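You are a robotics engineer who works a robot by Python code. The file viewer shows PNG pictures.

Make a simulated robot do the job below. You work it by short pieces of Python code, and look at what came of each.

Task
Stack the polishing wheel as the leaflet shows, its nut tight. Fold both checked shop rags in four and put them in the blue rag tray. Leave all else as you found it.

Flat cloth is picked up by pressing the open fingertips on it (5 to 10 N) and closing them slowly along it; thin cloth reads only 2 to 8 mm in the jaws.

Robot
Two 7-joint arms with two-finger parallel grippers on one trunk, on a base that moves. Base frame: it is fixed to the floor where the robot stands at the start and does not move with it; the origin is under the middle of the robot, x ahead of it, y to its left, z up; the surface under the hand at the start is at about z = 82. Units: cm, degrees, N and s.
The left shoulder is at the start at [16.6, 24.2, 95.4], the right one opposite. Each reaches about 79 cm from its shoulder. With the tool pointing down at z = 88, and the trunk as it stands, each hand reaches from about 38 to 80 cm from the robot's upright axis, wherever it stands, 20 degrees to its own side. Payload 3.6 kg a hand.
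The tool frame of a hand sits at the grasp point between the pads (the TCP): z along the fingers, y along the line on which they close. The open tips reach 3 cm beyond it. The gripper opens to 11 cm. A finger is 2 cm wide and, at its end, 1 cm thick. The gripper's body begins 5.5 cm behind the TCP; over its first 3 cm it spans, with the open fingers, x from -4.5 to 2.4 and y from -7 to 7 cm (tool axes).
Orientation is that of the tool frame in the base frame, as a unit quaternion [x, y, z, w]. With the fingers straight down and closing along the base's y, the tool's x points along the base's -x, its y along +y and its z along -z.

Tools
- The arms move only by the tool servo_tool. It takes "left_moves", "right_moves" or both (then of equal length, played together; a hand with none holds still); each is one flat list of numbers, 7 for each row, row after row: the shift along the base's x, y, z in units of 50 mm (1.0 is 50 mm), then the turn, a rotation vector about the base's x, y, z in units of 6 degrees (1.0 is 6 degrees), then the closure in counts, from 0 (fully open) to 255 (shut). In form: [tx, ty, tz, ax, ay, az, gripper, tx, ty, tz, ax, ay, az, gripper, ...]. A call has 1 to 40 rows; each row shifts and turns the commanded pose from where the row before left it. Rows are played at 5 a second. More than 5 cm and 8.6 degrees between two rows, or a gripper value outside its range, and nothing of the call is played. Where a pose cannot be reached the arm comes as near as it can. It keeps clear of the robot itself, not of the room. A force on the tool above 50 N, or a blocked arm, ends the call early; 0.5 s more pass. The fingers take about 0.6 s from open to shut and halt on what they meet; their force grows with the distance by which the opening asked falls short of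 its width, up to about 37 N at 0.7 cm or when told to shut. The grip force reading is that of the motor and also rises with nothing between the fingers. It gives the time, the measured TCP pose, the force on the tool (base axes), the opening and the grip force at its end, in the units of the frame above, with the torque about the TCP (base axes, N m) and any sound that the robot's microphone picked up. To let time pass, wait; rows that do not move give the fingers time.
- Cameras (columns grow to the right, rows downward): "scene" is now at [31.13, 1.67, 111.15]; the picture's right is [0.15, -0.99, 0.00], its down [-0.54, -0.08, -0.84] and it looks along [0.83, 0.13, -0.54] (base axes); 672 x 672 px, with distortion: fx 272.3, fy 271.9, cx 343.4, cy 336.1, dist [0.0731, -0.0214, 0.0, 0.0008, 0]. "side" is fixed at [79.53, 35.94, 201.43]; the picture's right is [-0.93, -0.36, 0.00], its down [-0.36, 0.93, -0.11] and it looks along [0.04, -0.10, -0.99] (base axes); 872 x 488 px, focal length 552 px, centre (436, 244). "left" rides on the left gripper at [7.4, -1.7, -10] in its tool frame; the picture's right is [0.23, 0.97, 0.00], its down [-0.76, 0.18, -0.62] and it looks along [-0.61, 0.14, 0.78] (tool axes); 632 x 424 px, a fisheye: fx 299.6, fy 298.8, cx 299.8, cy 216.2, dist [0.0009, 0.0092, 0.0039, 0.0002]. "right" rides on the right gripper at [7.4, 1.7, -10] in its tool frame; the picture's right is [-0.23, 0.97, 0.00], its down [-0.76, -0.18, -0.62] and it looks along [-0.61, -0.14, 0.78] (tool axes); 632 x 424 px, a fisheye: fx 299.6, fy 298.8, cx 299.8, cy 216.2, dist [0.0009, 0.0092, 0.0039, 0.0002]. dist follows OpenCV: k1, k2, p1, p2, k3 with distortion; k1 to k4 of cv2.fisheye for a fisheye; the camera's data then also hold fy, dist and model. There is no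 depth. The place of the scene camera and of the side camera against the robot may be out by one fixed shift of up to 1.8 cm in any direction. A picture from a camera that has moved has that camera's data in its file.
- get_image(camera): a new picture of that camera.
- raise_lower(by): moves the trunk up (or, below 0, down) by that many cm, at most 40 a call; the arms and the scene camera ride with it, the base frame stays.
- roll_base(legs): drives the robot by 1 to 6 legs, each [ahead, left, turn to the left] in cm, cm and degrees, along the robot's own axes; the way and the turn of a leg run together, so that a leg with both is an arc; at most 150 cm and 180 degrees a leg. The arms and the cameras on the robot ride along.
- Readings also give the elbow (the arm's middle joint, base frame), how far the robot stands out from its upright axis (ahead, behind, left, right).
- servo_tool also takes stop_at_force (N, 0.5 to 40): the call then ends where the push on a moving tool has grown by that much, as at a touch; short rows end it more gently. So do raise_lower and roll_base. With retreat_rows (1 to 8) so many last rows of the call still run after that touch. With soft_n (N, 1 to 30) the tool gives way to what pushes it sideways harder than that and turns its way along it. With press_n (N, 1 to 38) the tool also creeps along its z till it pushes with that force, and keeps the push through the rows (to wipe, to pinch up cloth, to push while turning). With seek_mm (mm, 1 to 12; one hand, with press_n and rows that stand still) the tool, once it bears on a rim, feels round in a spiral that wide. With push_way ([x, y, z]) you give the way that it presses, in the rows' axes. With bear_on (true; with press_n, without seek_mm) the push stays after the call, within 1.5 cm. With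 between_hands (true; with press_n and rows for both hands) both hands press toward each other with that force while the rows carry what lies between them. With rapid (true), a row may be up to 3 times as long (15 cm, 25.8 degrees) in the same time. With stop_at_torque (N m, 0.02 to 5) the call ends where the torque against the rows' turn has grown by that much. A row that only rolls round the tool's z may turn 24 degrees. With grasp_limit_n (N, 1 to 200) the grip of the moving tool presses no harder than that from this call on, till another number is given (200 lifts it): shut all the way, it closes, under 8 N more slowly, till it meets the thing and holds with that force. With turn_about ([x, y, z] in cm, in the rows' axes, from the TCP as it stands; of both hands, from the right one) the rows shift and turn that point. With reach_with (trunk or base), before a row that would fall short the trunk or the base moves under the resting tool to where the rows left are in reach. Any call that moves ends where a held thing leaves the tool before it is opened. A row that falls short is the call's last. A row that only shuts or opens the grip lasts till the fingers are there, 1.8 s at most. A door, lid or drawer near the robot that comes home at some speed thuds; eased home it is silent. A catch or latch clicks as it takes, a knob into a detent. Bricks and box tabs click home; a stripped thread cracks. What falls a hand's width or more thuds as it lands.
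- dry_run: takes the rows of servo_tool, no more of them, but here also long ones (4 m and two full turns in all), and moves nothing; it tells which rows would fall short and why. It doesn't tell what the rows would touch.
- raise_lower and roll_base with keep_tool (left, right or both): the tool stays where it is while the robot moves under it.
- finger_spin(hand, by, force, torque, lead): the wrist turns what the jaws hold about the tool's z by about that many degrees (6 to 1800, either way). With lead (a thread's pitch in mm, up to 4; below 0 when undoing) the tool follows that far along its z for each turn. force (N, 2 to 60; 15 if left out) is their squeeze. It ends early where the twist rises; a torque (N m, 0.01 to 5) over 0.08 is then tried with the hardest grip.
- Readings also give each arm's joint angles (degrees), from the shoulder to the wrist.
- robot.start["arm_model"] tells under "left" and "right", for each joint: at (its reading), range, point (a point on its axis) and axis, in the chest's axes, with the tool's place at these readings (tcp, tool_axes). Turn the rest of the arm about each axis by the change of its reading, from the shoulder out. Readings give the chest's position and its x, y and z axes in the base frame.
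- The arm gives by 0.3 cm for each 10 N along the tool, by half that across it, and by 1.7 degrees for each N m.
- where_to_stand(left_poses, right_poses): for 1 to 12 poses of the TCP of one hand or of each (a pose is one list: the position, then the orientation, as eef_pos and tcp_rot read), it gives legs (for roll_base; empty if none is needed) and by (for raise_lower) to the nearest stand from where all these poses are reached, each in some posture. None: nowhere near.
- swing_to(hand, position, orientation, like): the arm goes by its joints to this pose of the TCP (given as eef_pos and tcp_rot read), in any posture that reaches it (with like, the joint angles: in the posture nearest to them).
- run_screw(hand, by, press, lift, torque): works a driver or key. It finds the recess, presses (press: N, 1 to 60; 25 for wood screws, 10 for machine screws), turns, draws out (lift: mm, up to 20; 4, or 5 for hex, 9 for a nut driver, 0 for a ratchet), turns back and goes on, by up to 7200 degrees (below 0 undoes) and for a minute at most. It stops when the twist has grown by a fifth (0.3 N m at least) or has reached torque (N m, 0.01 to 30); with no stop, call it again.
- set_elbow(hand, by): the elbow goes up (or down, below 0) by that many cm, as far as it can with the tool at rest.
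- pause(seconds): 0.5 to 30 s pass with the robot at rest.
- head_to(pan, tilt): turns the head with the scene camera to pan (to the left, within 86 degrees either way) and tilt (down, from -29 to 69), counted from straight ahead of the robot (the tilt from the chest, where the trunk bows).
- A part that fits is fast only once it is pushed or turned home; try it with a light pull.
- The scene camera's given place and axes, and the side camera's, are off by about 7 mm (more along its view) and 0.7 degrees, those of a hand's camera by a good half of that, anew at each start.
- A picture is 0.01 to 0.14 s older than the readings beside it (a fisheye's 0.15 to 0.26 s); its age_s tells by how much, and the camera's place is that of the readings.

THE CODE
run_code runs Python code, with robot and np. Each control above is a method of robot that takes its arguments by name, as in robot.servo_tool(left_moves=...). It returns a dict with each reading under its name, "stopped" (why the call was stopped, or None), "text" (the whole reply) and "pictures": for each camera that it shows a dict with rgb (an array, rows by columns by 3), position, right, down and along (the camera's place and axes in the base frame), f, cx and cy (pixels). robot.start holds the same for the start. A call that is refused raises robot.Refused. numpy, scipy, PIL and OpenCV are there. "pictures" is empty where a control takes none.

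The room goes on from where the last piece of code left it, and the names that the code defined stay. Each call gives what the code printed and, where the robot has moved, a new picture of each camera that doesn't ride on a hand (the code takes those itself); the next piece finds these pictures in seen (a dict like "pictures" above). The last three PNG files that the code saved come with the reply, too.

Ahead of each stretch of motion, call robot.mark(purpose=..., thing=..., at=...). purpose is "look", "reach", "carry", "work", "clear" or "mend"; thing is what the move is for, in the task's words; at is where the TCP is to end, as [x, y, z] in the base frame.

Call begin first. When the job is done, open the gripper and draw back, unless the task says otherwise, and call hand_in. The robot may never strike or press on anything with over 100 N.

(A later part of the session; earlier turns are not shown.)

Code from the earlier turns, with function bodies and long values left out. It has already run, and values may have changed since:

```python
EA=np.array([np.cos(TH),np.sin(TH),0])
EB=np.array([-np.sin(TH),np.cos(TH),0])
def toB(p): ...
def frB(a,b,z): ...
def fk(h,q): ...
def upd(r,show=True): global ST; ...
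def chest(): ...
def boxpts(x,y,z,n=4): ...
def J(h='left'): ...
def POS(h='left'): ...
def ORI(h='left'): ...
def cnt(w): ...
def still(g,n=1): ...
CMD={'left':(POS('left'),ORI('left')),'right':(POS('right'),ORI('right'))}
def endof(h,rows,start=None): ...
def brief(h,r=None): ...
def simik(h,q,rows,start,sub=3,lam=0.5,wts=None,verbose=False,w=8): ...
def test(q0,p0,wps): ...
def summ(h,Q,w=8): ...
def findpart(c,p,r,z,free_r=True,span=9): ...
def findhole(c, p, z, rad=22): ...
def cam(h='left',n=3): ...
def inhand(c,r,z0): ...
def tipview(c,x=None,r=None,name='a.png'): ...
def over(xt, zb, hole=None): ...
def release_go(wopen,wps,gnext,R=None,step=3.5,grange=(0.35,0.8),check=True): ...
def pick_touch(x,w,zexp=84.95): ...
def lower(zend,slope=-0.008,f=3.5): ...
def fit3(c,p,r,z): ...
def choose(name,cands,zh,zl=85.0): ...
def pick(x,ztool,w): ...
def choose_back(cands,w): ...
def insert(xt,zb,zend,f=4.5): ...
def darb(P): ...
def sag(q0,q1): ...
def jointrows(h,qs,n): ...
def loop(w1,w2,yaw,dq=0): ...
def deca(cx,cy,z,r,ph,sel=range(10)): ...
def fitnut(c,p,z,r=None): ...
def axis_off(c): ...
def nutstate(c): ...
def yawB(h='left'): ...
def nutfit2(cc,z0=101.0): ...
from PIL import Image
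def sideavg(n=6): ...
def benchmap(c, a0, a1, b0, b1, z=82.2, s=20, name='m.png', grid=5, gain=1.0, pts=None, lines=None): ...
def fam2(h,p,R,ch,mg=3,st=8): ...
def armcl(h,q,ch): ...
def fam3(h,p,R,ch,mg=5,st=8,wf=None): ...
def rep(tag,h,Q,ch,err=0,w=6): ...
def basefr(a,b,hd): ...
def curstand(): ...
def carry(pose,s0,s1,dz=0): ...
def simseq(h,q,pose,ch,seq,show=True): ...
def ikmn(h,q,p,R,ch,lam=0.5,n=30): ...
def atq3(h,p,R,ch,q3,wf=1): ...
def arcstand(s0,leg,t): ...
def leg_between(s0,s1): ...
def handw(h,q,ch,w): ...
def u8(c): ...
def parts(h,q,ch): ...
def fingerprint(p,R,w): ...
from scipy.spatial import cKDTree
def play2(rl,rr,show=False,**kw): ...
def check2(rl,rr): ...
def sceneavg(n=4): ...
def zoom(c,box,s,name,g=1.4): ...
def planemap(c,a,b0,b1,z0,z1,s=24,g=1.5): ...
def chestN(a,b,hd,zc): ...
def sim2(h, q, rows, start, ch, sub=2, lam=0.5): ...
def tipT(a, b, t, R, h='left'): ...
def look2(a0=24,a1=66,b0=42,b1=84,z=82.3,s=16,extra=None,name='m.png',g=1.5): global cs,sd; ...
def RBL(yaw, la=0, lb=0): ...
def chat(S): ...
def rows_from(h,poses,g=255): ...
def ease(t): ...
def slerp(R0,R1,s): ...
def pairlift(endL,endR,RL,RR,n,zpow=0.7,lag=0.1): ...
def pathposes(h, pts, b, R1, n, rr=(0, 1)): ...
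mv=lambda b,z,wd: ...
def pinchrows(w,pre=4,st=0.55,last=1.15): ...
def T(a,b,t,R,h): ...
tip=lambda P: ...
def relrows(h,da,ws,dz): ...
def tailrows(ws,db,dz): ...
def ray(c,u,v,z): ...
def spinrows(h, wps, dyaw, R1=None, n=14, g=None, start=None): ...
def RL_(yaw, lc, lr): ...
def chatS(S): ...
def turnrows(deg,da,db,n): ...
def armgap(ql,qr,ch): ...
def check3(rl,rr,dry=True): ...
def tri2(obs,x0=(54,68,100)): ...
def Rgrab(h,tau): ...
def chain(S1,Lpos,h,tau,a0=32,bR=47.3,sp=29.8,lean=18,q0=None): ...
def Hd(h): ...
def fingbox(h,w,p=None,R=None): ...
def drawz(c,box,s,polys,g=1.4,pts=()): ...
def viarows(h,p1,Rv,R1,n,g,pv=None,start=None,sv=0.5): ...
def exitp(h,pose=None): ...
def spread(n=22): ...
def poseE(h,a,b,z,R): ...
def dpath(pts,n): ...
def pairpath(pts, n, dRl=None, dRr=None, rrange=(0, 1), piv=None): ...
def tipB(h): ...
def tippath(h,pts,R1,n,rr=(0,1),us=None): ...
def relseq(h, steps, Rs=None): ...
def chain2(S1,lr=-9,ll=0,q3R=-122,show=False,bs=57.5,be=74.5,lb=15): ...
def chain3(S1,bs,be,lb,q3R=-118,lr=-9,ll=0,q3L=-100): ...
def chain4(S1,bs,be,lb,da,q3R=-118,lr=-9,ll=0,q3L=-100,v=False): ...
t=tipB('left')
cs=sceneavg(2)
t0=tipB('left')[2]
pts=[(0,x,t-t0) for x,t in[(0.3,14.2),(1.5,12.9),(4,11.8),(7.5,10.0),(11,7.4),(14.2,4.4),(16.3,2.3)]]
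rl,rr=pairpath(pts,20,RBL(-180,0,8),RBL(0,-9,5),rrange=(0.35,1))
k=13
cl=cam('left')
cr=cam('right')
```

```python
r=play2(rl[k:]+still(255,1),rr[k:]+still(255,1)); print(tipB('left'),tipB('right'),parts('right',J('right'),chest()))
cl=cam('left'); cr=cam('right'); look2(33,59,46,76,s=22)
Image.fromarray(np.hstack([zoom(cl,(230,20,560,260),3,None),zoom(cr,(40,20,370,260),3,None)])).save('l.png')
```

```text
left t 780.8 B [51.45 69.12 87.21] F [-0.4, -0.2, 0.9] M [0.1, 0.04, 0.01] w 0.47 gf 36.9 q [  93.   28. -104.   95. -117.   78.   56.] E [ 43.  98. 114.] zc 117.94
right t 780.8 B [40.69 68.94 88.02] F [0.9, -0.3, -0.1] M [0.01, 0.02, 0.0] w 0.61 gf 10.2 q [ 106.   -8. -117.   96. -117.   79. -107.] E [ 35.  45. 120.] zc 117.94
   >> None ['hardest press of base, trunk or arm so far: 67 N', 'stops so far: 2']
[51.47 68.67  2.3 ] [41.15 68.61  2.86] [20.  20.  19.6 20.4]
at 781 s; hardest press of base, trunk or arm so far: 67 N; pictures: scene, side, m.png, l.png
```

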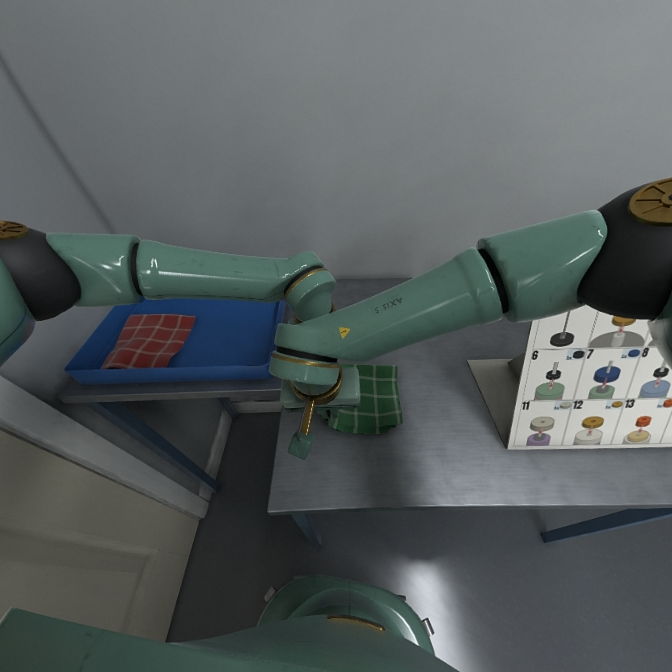

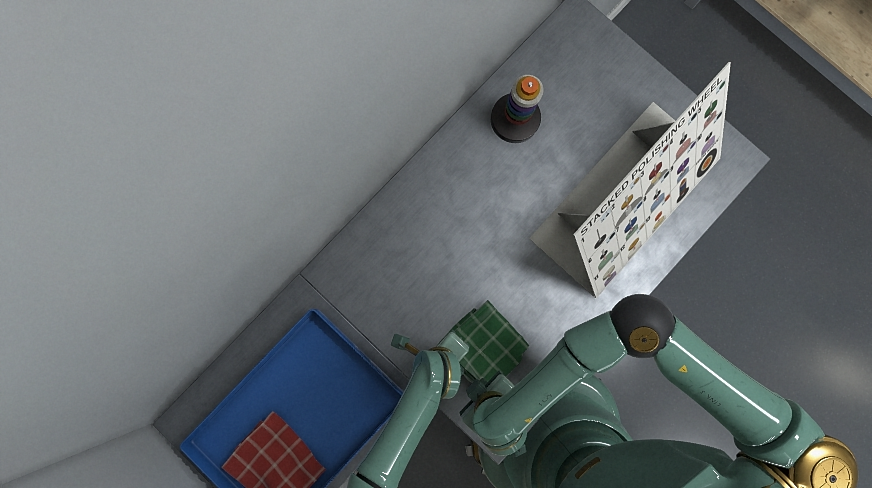

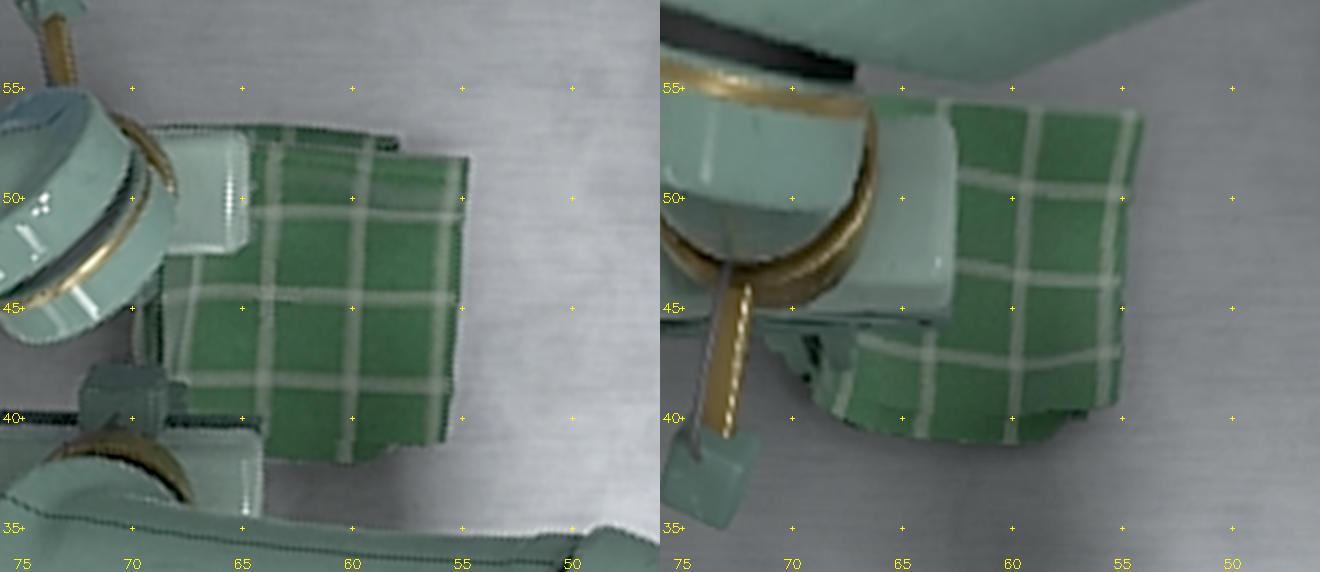

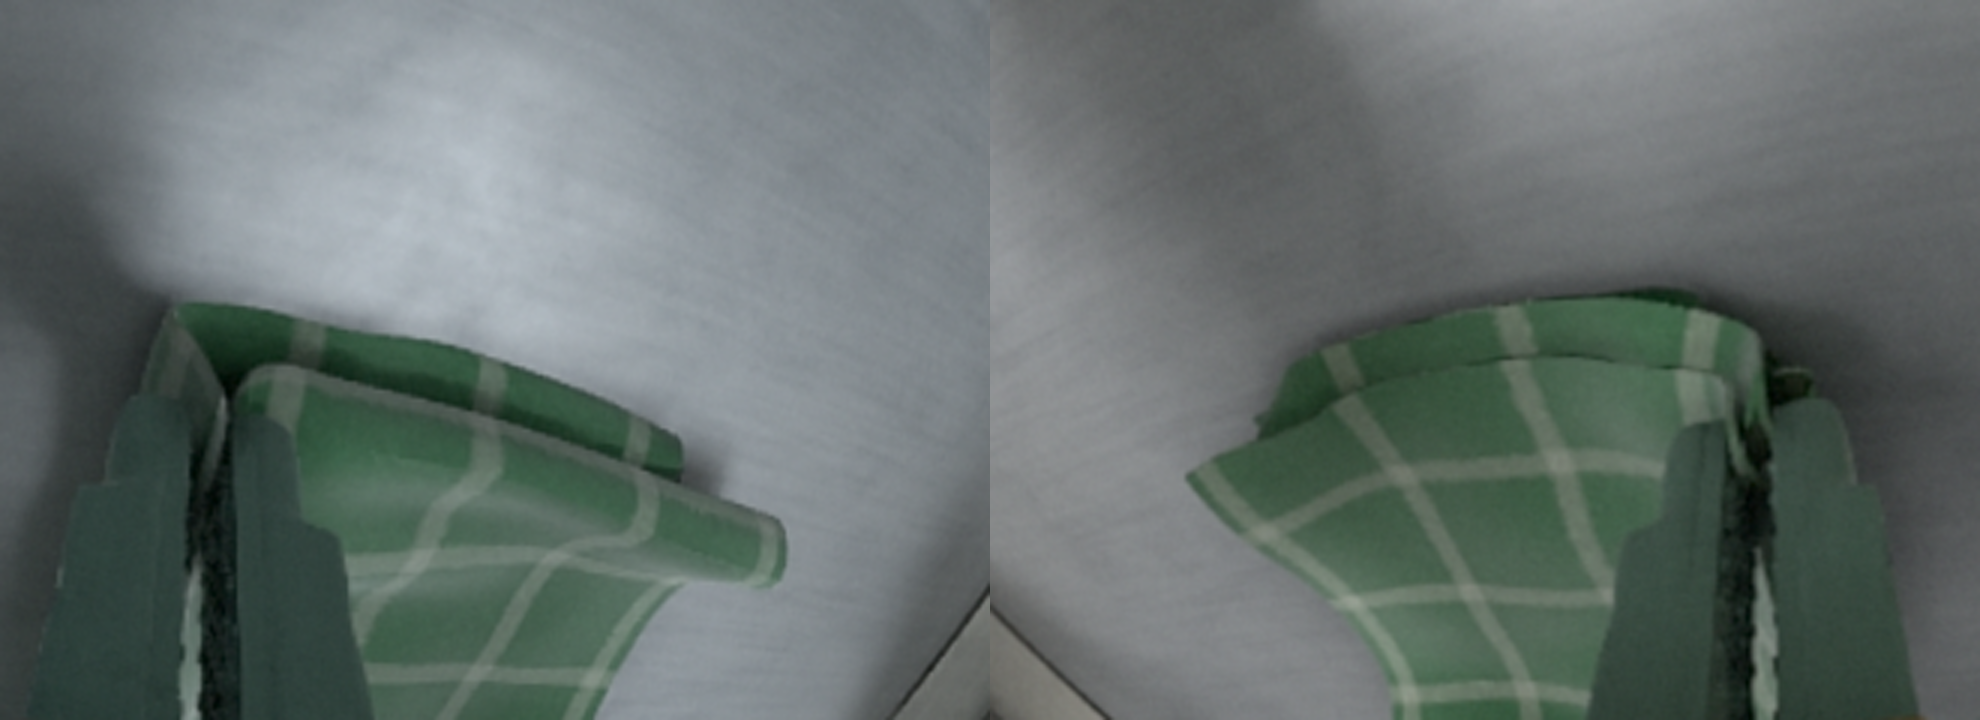

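```python
a=benchmap(u8(cr),33,50,50,74,z=82.7,s=40,name=None,gain=1.9); Image.fromarray(a).save('m.png')
zoom(cr,(140,90,340,200),7,'l.png',g=2.0)
TR=np.array([frB(a_,b_,z_) for a_ in np.arange(50.3,78,0.5) for b_ in(80.8,) for z_ in(82,83,84,85,86,87.1)]+[frB(50.3,b_,z_) for b_ in np.arange(80.8,119,0.5) for z_ in(82,83,84,85,86,87.1)]); TRk=cKDTree(TR)
def handdense(h,w):
    cy=-1.7 if h=='left' else 1.7
    P=[boxpts((-2.6,2.6),(-7,7),(-10.5,-5.5),8),boxpts((5,10),(cy-2.5,cy+2.5),(-14,-7.5),4)]
    for s in(-1,1): P.append(boxpts((-1,1),(s*w/2,s*(w/2+1.6)),(-5.5,3),5))
    return np.vstack(P)
for S in [curstand(),(0.9,69,0),(0.9,69,5),(0.5,72,3)]:
    c=chatS(S)
    for b,lb in[(71.5,10),(71,25),(70.5,35),(70.5,45)]:
        RR_=RBL(0,-9,lb); RL_2=RBL(-180,0,lb); pR=tipT(41.15,b,2.5,RR_,'right'); pL=tipT(51.47,b,2.2,RL_2)
        qR=atq3('right',pR,RR_,c,-112); qL=atq3('left',pL,RL_2,c,-103)
        if qR is None or qL is None: print(np.round(S,1),b,lb,'none',qR is None); continue
        worst=min([parts('right',q,c)[1] for q3 in range(-130,-20,10) for q in [atq3('right',pR,RR_,c,q3)] if q is not None])
        print(np.round(S,1),b,lb,'Rq',qR.round(),'Lj2 %.0f Lj6 %.0f'%(qL[1],qL[5]),'gap %.1f'%armgap(qL,qR,c),'worst elbow',worst,'Lelbow b %.0f'%toB(c[1]@fk('left',qL)[2][3]+c[0])[1],'tray %.1f'%TRk.query(handdense('left',0.5)@RL_2.as_matrix().T+pL)[0].min())
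```

```text
[  0.9  69.  -10.1] 71.5 10 Rq [ 100.  -14. -112.   87. -125.   94. -115.] Lj2 34 Lj6 76 gap 12.1 worst elbow 16.8 Lelbow b 101 tray 4.3
[  0.9  69.  -10.1] 71 25 none True
[  0.9  69.  -10.1] 70.5 35 none True
[  0.9  69.  -10.1] 70.5 45 none True
[ 0.9 69.   0. ] 71.5 10 Rq [ 100.   -2. -112.   98. -128.   95. -107.] Lj2 18 Lj6 77 gap 12.1 worst elbow 13.5 Lelbow b 100 tray 4.3
[ 0.9 69.   0. ] 71 25 Rq [  96.  -11. -112.   86. -135.  116. -120.] Lj2 26 Lj6 60 gap 11.9 worst elbow 17.2 Lelbow b 104 tray 1.8
[ 0.9 69.   0. ] 70.5 35 Rq [  92.  -16. -112.   77. -147.  132. -133.] Lj2 30 Lj6 49 gap 11.5 worst elbow 21.4 Lelbow b 106 tray 0.2
[ 0.9 69.   0. ] 70.5 45 none True
[ 0.9 69.   5. ] 71.5 10 Rq [ 100.    4. -112.  103. -130.   97. -103.] Lj2 11 Lj6 78 gap 11.9 worst elbow 12.2 Lelbow b 99 tray 4.3
[ 0.9 69.   5. ] 71 25 Rq [  96.   -5. -112.   91. -135.  116. -116.] Lj2 18 Lj6 61 gap 11.4 worst elbow 16.1 Lelbow b 103 tray 1.8
[ 0.9 69.   5. ] 70.5 35 Rq [  92.  -10. -112.   83. -145.  132. -128.] Lj2 22 Lj6 51 gap 11.1 worst elbow 20.4 Lelbow b 105 tray 0.2
[ 0.9 69.   5. ] 70.5 45 Rq [  87.  -16. -112.   72. -164.  153. -148.] Lj2 25 Lj6 44 gap 10.6 worst elbow 25.3 Lelbow b 107 tray 0.2
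[ 0.5 72.   3. ] 71.5 10 Rq [  99.    7. -112.  106. -132.   97. -105.] Lj2 8 Lj6 78 gap 12.1 worst elbow 13.0 Lelbow b 100 tray 4.3
[ 0.5 72.   3. ] 71 25 Rq [  96.   -2. -112.   95. -137.  116. -117.] Lj2 16 Lj6 60 gap 11.7 worst elbow 16.4 Lelbow b 104 tray 1.8
[ 0.5 72.   3. ] 70.5 35 Rq [  93.   -7. -112.   87. -147.  132. -129.] Lj2 20 Lj6 50 gap 11.4 worst elbow 20.6 Lelbow b 106 tray 0.2
[ 0.5 72.   3. ] 70.5 45 none True
at 781 s; hardest press of base, trunk or arm so far: 67 N; pictures: m.png, l.png
```

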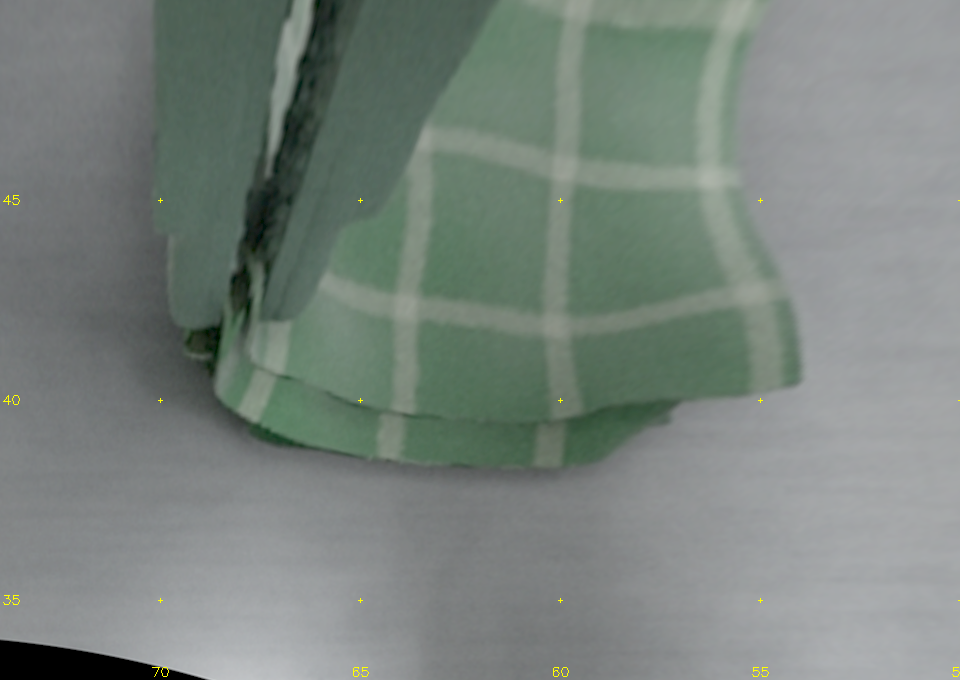

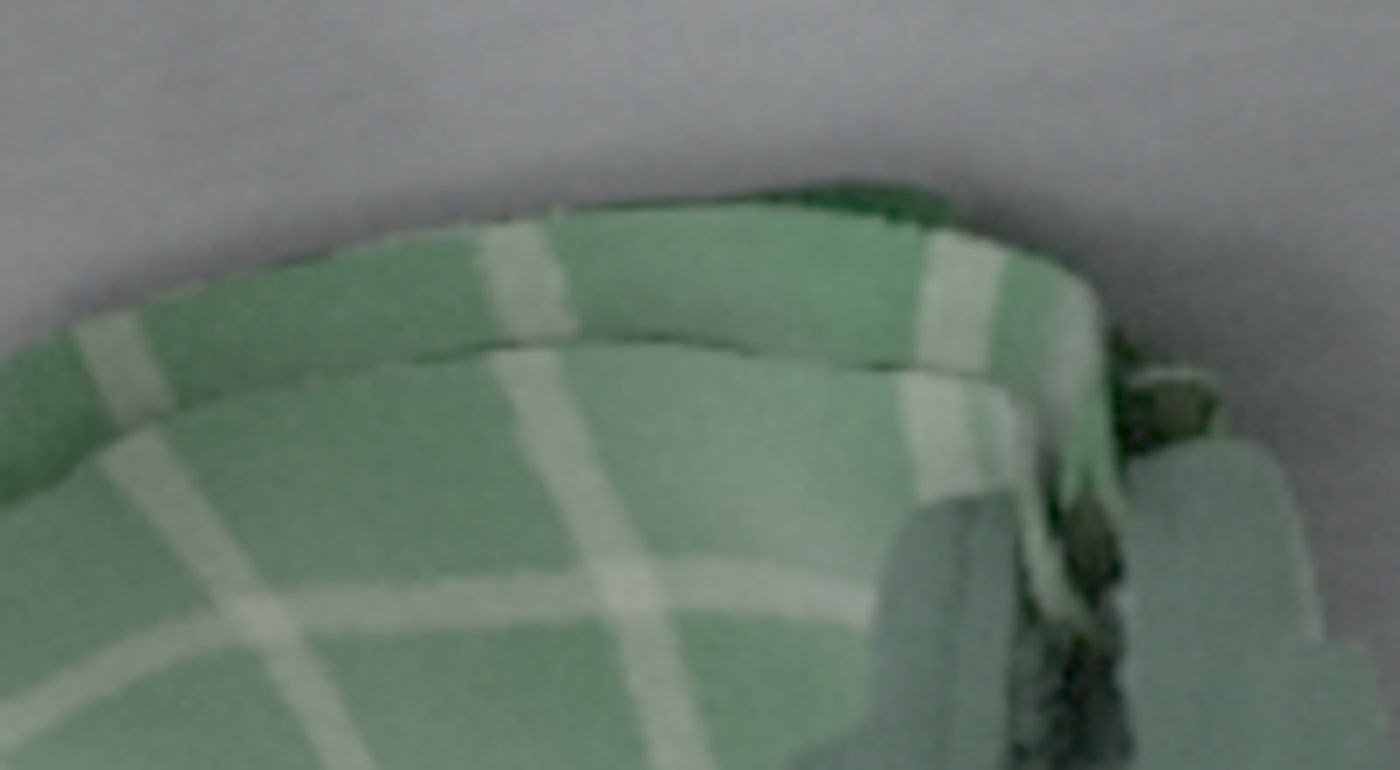

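```python
PLp=tippath('left',[(50.9,70.2,2.8),(50.2,71.8,2.1)],RBL(-180,0,25),5)
PRp=tippath('right',[(40.55,70.2,3.0),(39.85,71.8,2.0)],RBL(0,-9,8),5)
rl=rows_from('left',PLp); rr=rows_from('right',PRp); check3(rl,rr)
print('tray',[round(TRk.query(handdense('left',0.5)@R.as_matrix().T+p)[0].min(),1) for p,R in PLp])
```

```text
chk        l q [  85.   45.  -97.  105. -112.   62.   52.] E [ 39. 107. 111.] mg 39(j4) arm 28.5 hand 25.9 wall 23.9 arb 44.6 err 0.00
chk        r q [ 105.  -16. -118.   90. -116.   82. -107.] E [ 35.  50. 120.] mg 7(j2) arm 14.8 hand 24.5 wall 41.1 arb 50.0 err 0.00
n 5 hand-hand min 2.7 end 2.7 elbow/leaflet min [20.3 20.3 20.  21. ]
armgap min 12.2 end 12.6 | R j2 min -16 L j2 min 31
dry: every row is in reach
tray [np.float64(5.5), np.float64(4.6), np.float64(3.5), np.float64(2.4), np.float64(1.7)]
at 781 s; hardest press of base, trunk or arm so far: 67 N; pictures: scene, side
```

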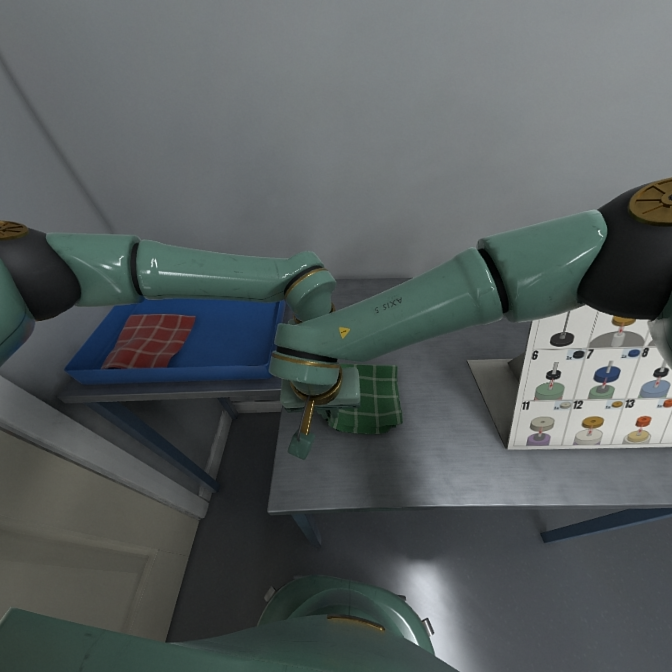

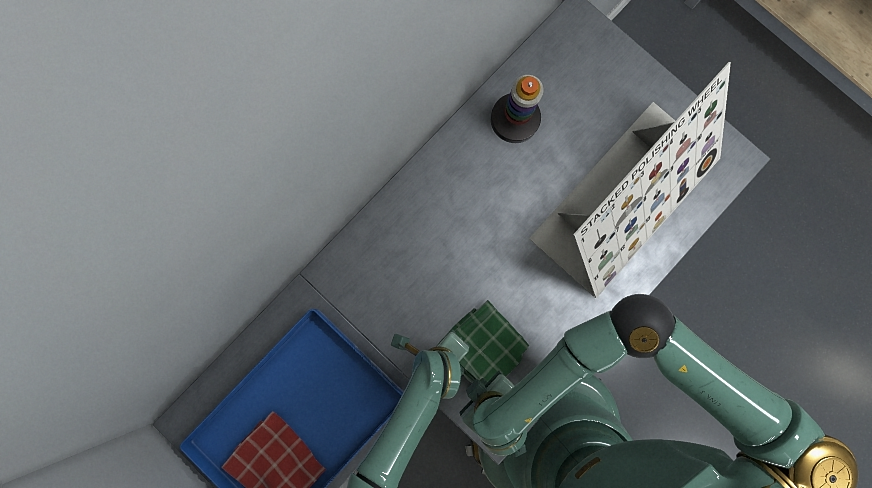

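```python
S3=(0.7,70.5,1.0); leg=leg_between(curstand(),S3); print(leg)
robot.mark(purpose='work',thing='green rag, second fold',at=list(POS('right')))
r=upd(robot.roll_base(legs=[leg],keep_tool='both'),False); print(r['stopped'],curstand())
for h in('left','right'): CMD[h]=(POS(h),ORI(h)); brief(h,r if h=='right' else None)
print(tipB('left'),tipB('right'),parts('right',J('right'),chest()))
PLp=tippath('left',[(50.9,70.1,2.8),(50.2,71.6,2.1)],RBL(-180,0,25),5)
PRp=tippath('right',[(40.55,70.1,3.0),(39.85,71.6,2.1)],RBL(0,-9,22),5)
rl=rows_from('left',PLp); rr=rows_from('right',PRp); check3(rl,rr)
print('tray',[round(TRk.query(handdense('left',0.5)@R.as_matrix().T+p)[0].min(),1) for p,R in PLp])
```

```text
[-0.3, 1.5, 11.1]
None (np.float64(0.6925807517020706), np.float64(70.18299175656715), 0.7999999999999972)
left t 783.2 B [51.42 68.83 87.16] F [0.3, -0.3, 0.9] M [0.08, 0.06, 0.01] w 0.47 gf 37.5 q [  93.    8. -103.   78. -113.   81.   46.] E [ 39.  97. 113.] zc 117.8
right t 783.2 B [40.71 68.72 88.01] F [0.8, 0.1, 0.1] M [-0.02, 0.08, -0.01] w 0.61 gf 10.7 q [ 108.    7. -120.  110. -121.   79.  -98.] E [ 40.  45. 121.] zc 117.8
   >> None ['hardest press of base, trunk or arm so far: 67 N', 'stops so far: 2']
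[51.41 68.42  2.29] [41.16 68.45  2.81] [17.7 17.7 17.6 19.3]
chk        l q [  84.   25.  -95.   91. -110.   67.   44.] E [ 36. 106. 110.] mg 34(j2) arm 28.2 hand 25.6 wall 23.9 arb 44.4 err 0.00
chk        r q [ 108.  -13. -123.   93. -114.   93. -105.] E [ 38.  56. 121.] mg 10(j2) arm 13.1 hand 24.6 wall 41.1 arb 50.2 err 0.00
n 5 hand-hand min 2.9 end 2.9 elbow/leaflet min [18.6 18.6 18.6 20.7]
armgap min 12.1 end 12.2 | R j2 min -13 L j2 min 11
dry: every row is in reach
tray [np.float64(5.6), np.float64(4.7), np.float64(3.5), np.float64(2.4), np.float64(1.7)]
at 783 s; hardest press of base, trunk or arm so far: 67 N; pictures: scene, side
```

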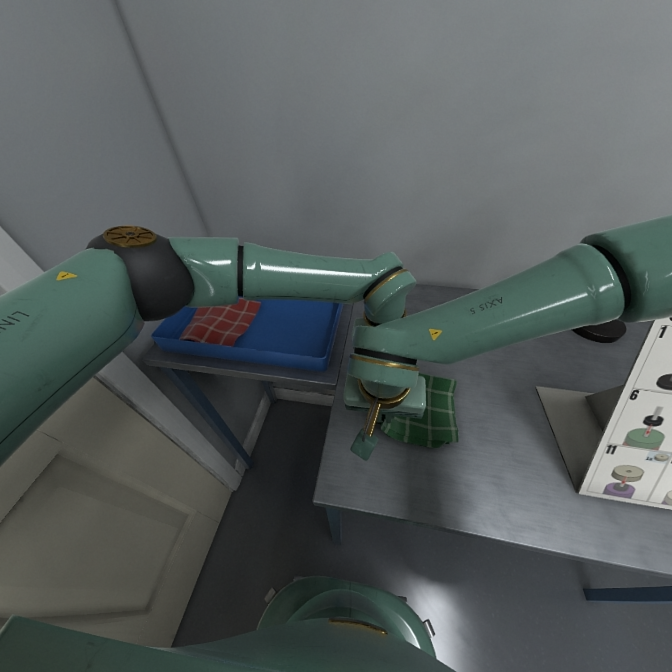

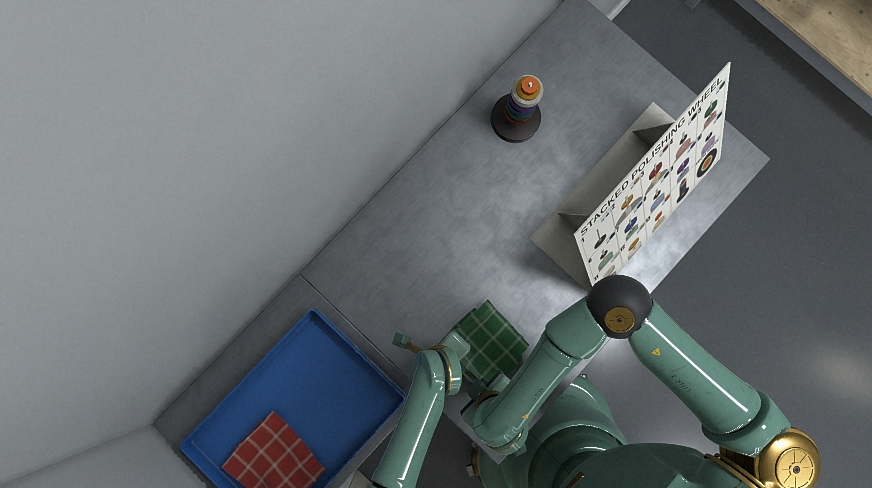

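```python
PRp=tippath('right',[(40.55,70.1,3.0),(39.85,71.6,2.1)],RBL(0,-9,17),5)
rr=rows_from('right',PRp); check3(rl,rr)
r=play2(rl+still(255,1),rr+still(255,1)); print(tipB('left'),tipB('right'),parts('right',J('right'),chest()))
cl=cam('left'); cr=cam('right'); look2(33,59,50,80,s=22)
Image.fromarray(np.hstack([zoom(cl,(230,20,560,260),3,None),zoom(cr,(40,20,370,260),3,None)])).save('l.png')
```

```text
chk        l q [  84.   25.  -95.   91. -110.   67.   44.] E [ 36. 106. 110.] mg 34(j2) arm 28.2 hand 25.6 wall 23.9 arb 44.4 err 0.00
chk        r q [ 108.   -9. -122.   98. -116.   89. -101.] E [ 39.  54. 121.] mg 14(j2) arm 12.9 hand 24.5 wall 41.1 arb 50.1 err 0.00
n 5 hand-hand min 2.8 end 2.8 elbow/leaflet min [18.4 18.4 18.4 20.5]
armgap min 12.1 end 12.3 | R j2 min -9 L j2 min 11
dry: every row is in reach
left t 784.8 B [50.13 72.91 86.75] F [-1.5, 0.1, 0.8] M [0.19, 0.06, -0.04] w 0.47 gf 36.8 q [  84.   26.  -95.   91. -110.   66.   44.] E [ 36. 106. 110.] zc 117.8
right t 784.8 B [39.38 72.47 87.16] F [2.4, -0.9, 0.0] M [0.04, 0.0, 0.0] w 0.47 gf 37.3 q [ 108.   -9. -122.   98. -115.   89. -101.] E [ 39.  54. 121.] zc 117.8
   >> None ['hardest press of base, trunk or arm so far: 67 N', 'stops so far: 2']
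[50.2 71.6  2.1] [39.85 71.6   2.1 ] [22.6 22.6 22.6 26.5]
at 785 s; hardest press of base, trunk or arm so far: 67 N; pictures: scene, side, m.png, l.png
```

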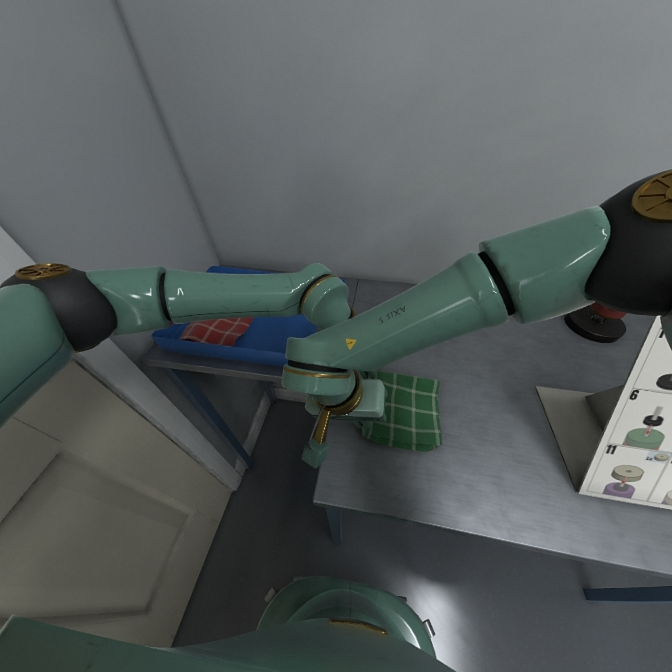

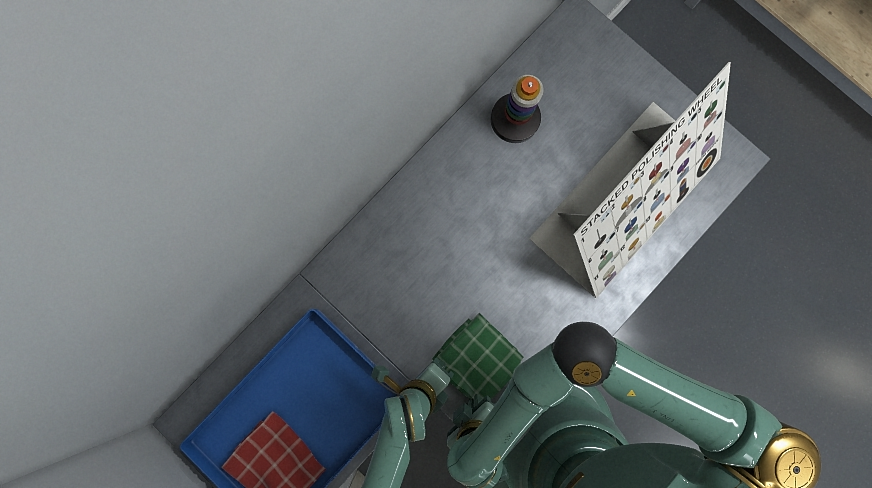

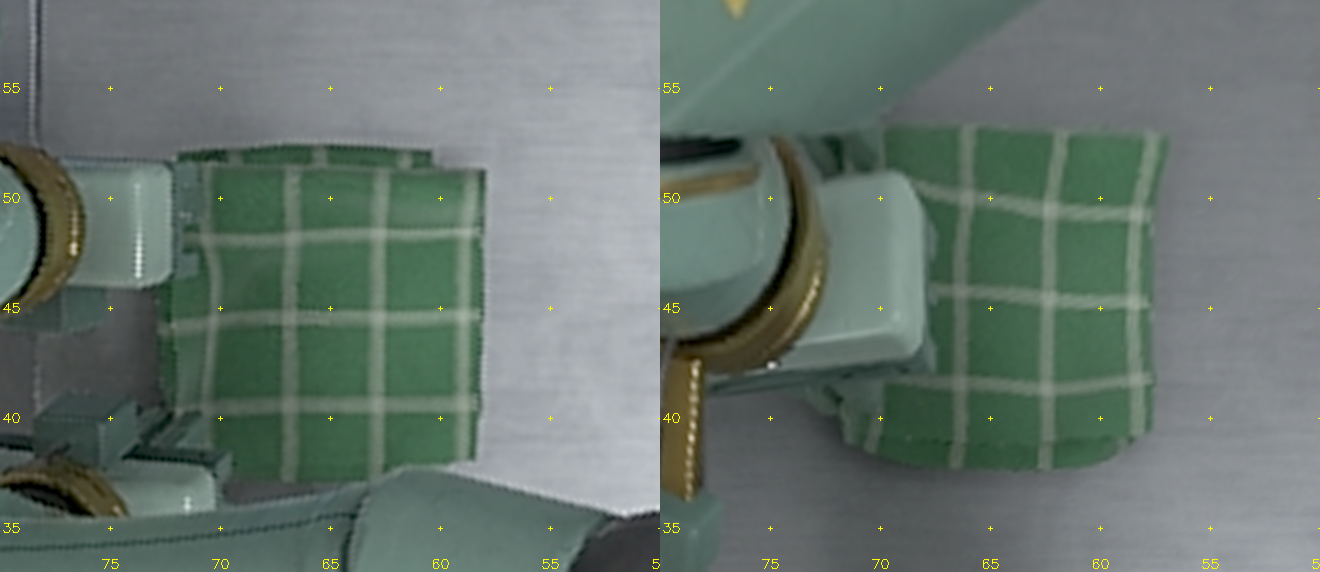

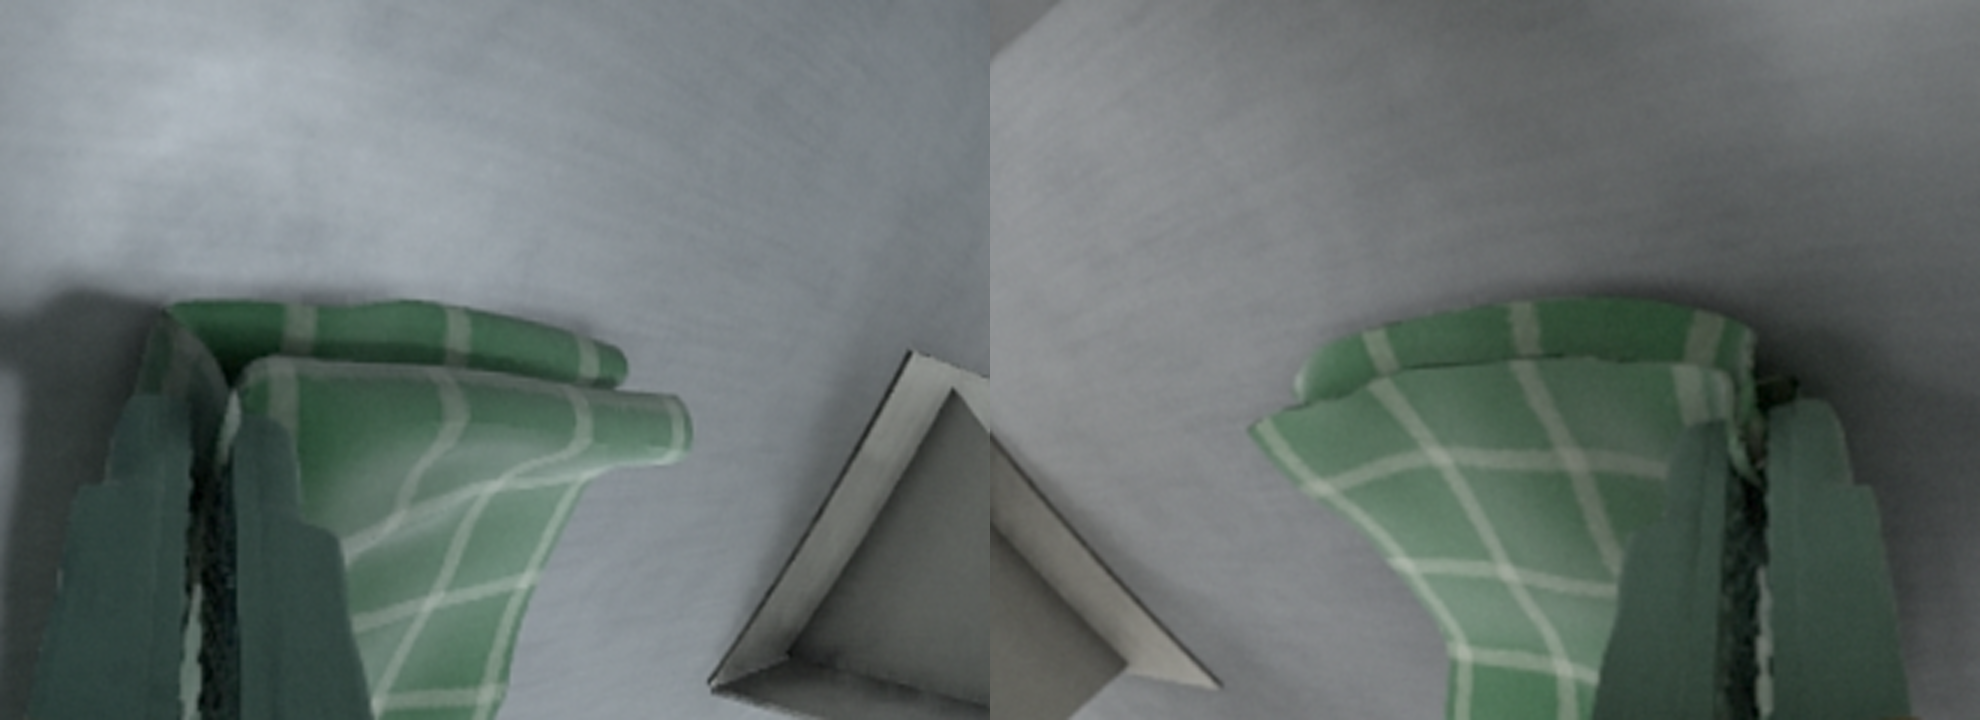

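```python
steps=[(0,0,0.3,3.0),(0,0.7,0.6,5.5),(0,1.1,0.8,7.0),(0,0.9,1.3,7.0),(0,0.3,1.8,7.0)]
rl=relseq('left',steps); rr=relseq('right',steps)
for i in(2,3,4):
    rr[i][3:6]=list(np.array(EA)*2.5/6)
check3(rl,rr)
for h,rows in(('left',rl),('right',rr)):
    E=[endof(h,rows[:i+1]) for i in range(len(rows))]; HP=[handdense(h,11.02*(1-rows[i][6]/255))@E[i][1].as_matrix().T+E[i][0] for i in range(len(rows))]
    print(h,np.round([x[:,2].min()-81.9 for x in HP],1),np.round([TRk.query(x)[0].min() for x in HP],1), toB(E[-1][0]), (np.array([EA,EB,[0,0,1]])@E[-1][1].as_matrix()[:,2]).round(2))
```

```text
chk        l q [  89.   31.  -93.   97. -107.   71.   42.] E [ 36. 109. 113.] mg 47(j4) arm 36.2 hand 30.6 wall 25.1 arb 49.0 err 0.00
chk        r q [ 112.   -6. -114.   99. -114.   89. -101.] E [ 39.  53. 123.] mg 13(j2) arm 17.2 hand 28.8 wall 42.2 arb 54.3 err 0.00
n 5 hand-hand min 2.8 end 2.8 elbow/leaflet min [22.7 22.7 22.7 26.6]
armgap min 12.2 end 12.4 | R j2 min -10 L j2 min 26
dry: every row is in reach
left [1.1 1.2 1.6 2.9 4.7] [2.  2.6 1.  1.  1.6] [50.2  75.87 91.52] [ 0.   -0.42 -0.91]
right [1.7 1.9 2.7 4.2 6.2] [ 9.9 10.1  9.6  9.4  9.5] [39.39 75.47 91.98] [ 0.15 -0.17 -0.97]
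at 785 s; hardest press of base, trunk or arm so far: 67 N; pictures: scene, side
```

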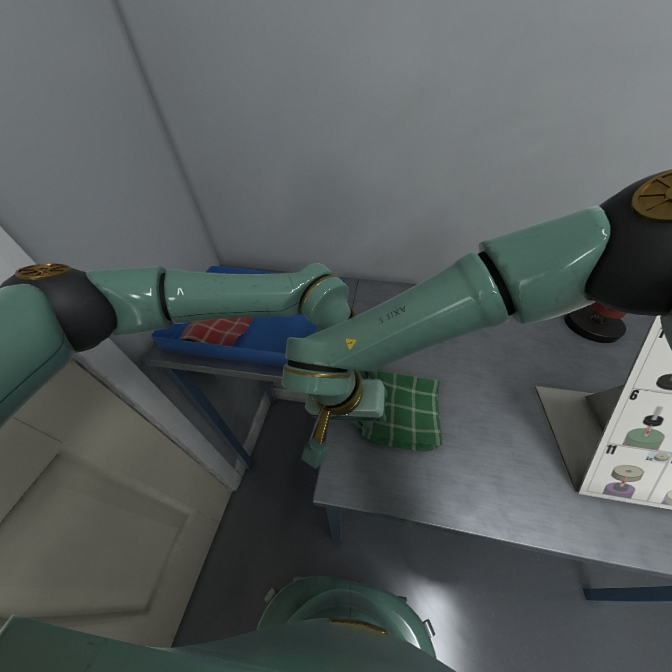

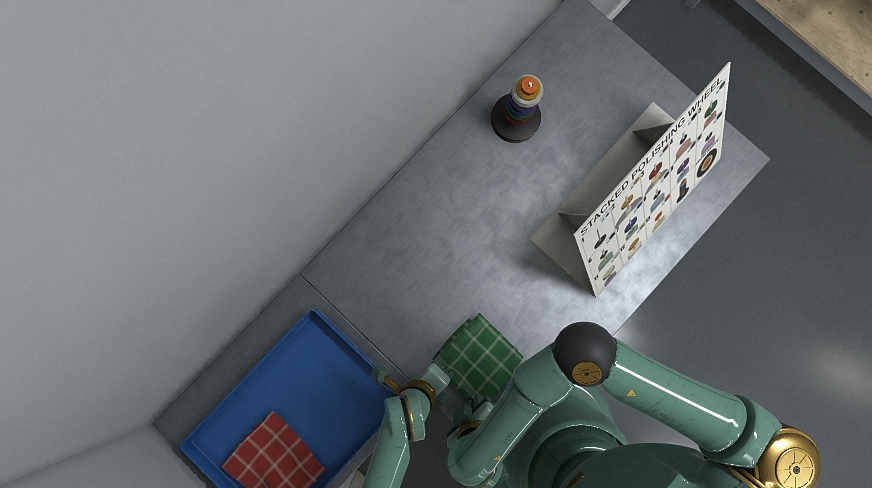

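```python
steps=[(0,0,0.3,3.0),(0,0.6,0.6,5.2),(-0.2,0.9,0.9,6.0),(-0.3,0.6,1.4,6.0),(-0.2,0.1,1.8,6.0)]
rl=relseq('left',steps); rr=relseq('right',steps)
for i in(2,3,4): rr[i][3:6]=list(np.array(EA)*2.0/6)
E=[endof('left',rl[:i+1]) for i in range(5)]; print(np.round([TRk.query(handdense('left',11.02*(1-rl[i][6]/255))@E[i][1].as_matrix().T+E[i][0])[0].min() for i in range(5)],1))
check3(rl,rr)
robot.mark(purpose='clear',thing='green rag, second fold',at=list(E[-1][0]))
r=play2(rl+still(cnt(6),1),rr+still(cnt(6),1))
cl=cam('left'); cr=cam('right'); look2(33,59,50,80,s=22)
Image.fromarray(np.hstack([zoom(cl,(200,20,530,280),3,None),zoom(cr,(70,20,400,280),3,None)])).save('l.png')
```

```text
[2.  2.6 1.8 2.  2.7]
chk        l q [  90.   31.  -93.   98. -108.   71.   44.] E [ 36. 108. 113.] mg 46(j4) arm 36.2 hand 30.6 wall 25.1 arb 49.0 err 0.00
chk        r q [ 113.   -6. -115.  101. -113.   90. -101.] E [ 39.  53. 124.] mg 13(j2) arm 17.2 hand 28.8 wall 42.2 arb 54.3 err 0.00
n 5 hand-hand min 2.8 end 2.8 elbow/leaflet min [22.7 22.7 22.7 26.6]
armgap min 12.2 end 12.3 | R j2 min -10 L j2 min 26
dry: every row is in reach
left t 786.4 B [49.5  75.17 91.73] F [0.5, -0.5, 0.7] M [0.08, 0.06, -0.03] w 6.01 gf 0.0 q [  90.   31.  -93.   98. -108.   71.   44.] E [ 36. 109. 113.] zc 117.8
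right t 786.4 B [38.66 74.7  92.2 ] F [0.8, 0.0, 0.1] M [0.0, 0.1, -0.03] w 6.01 gf 0.0 q [ 113.   -6. -115.  102. -113.   89. -100.] E [ 39.  53. 124.] zc 117.8
   >> None ['hardest press of base, trunk or arm so far: 67 N', 'stops so far: 2']
at 786 s; hardest press of base, trunk or arm so far: 67 N; pictures: scene, side, m.png, l.png
```

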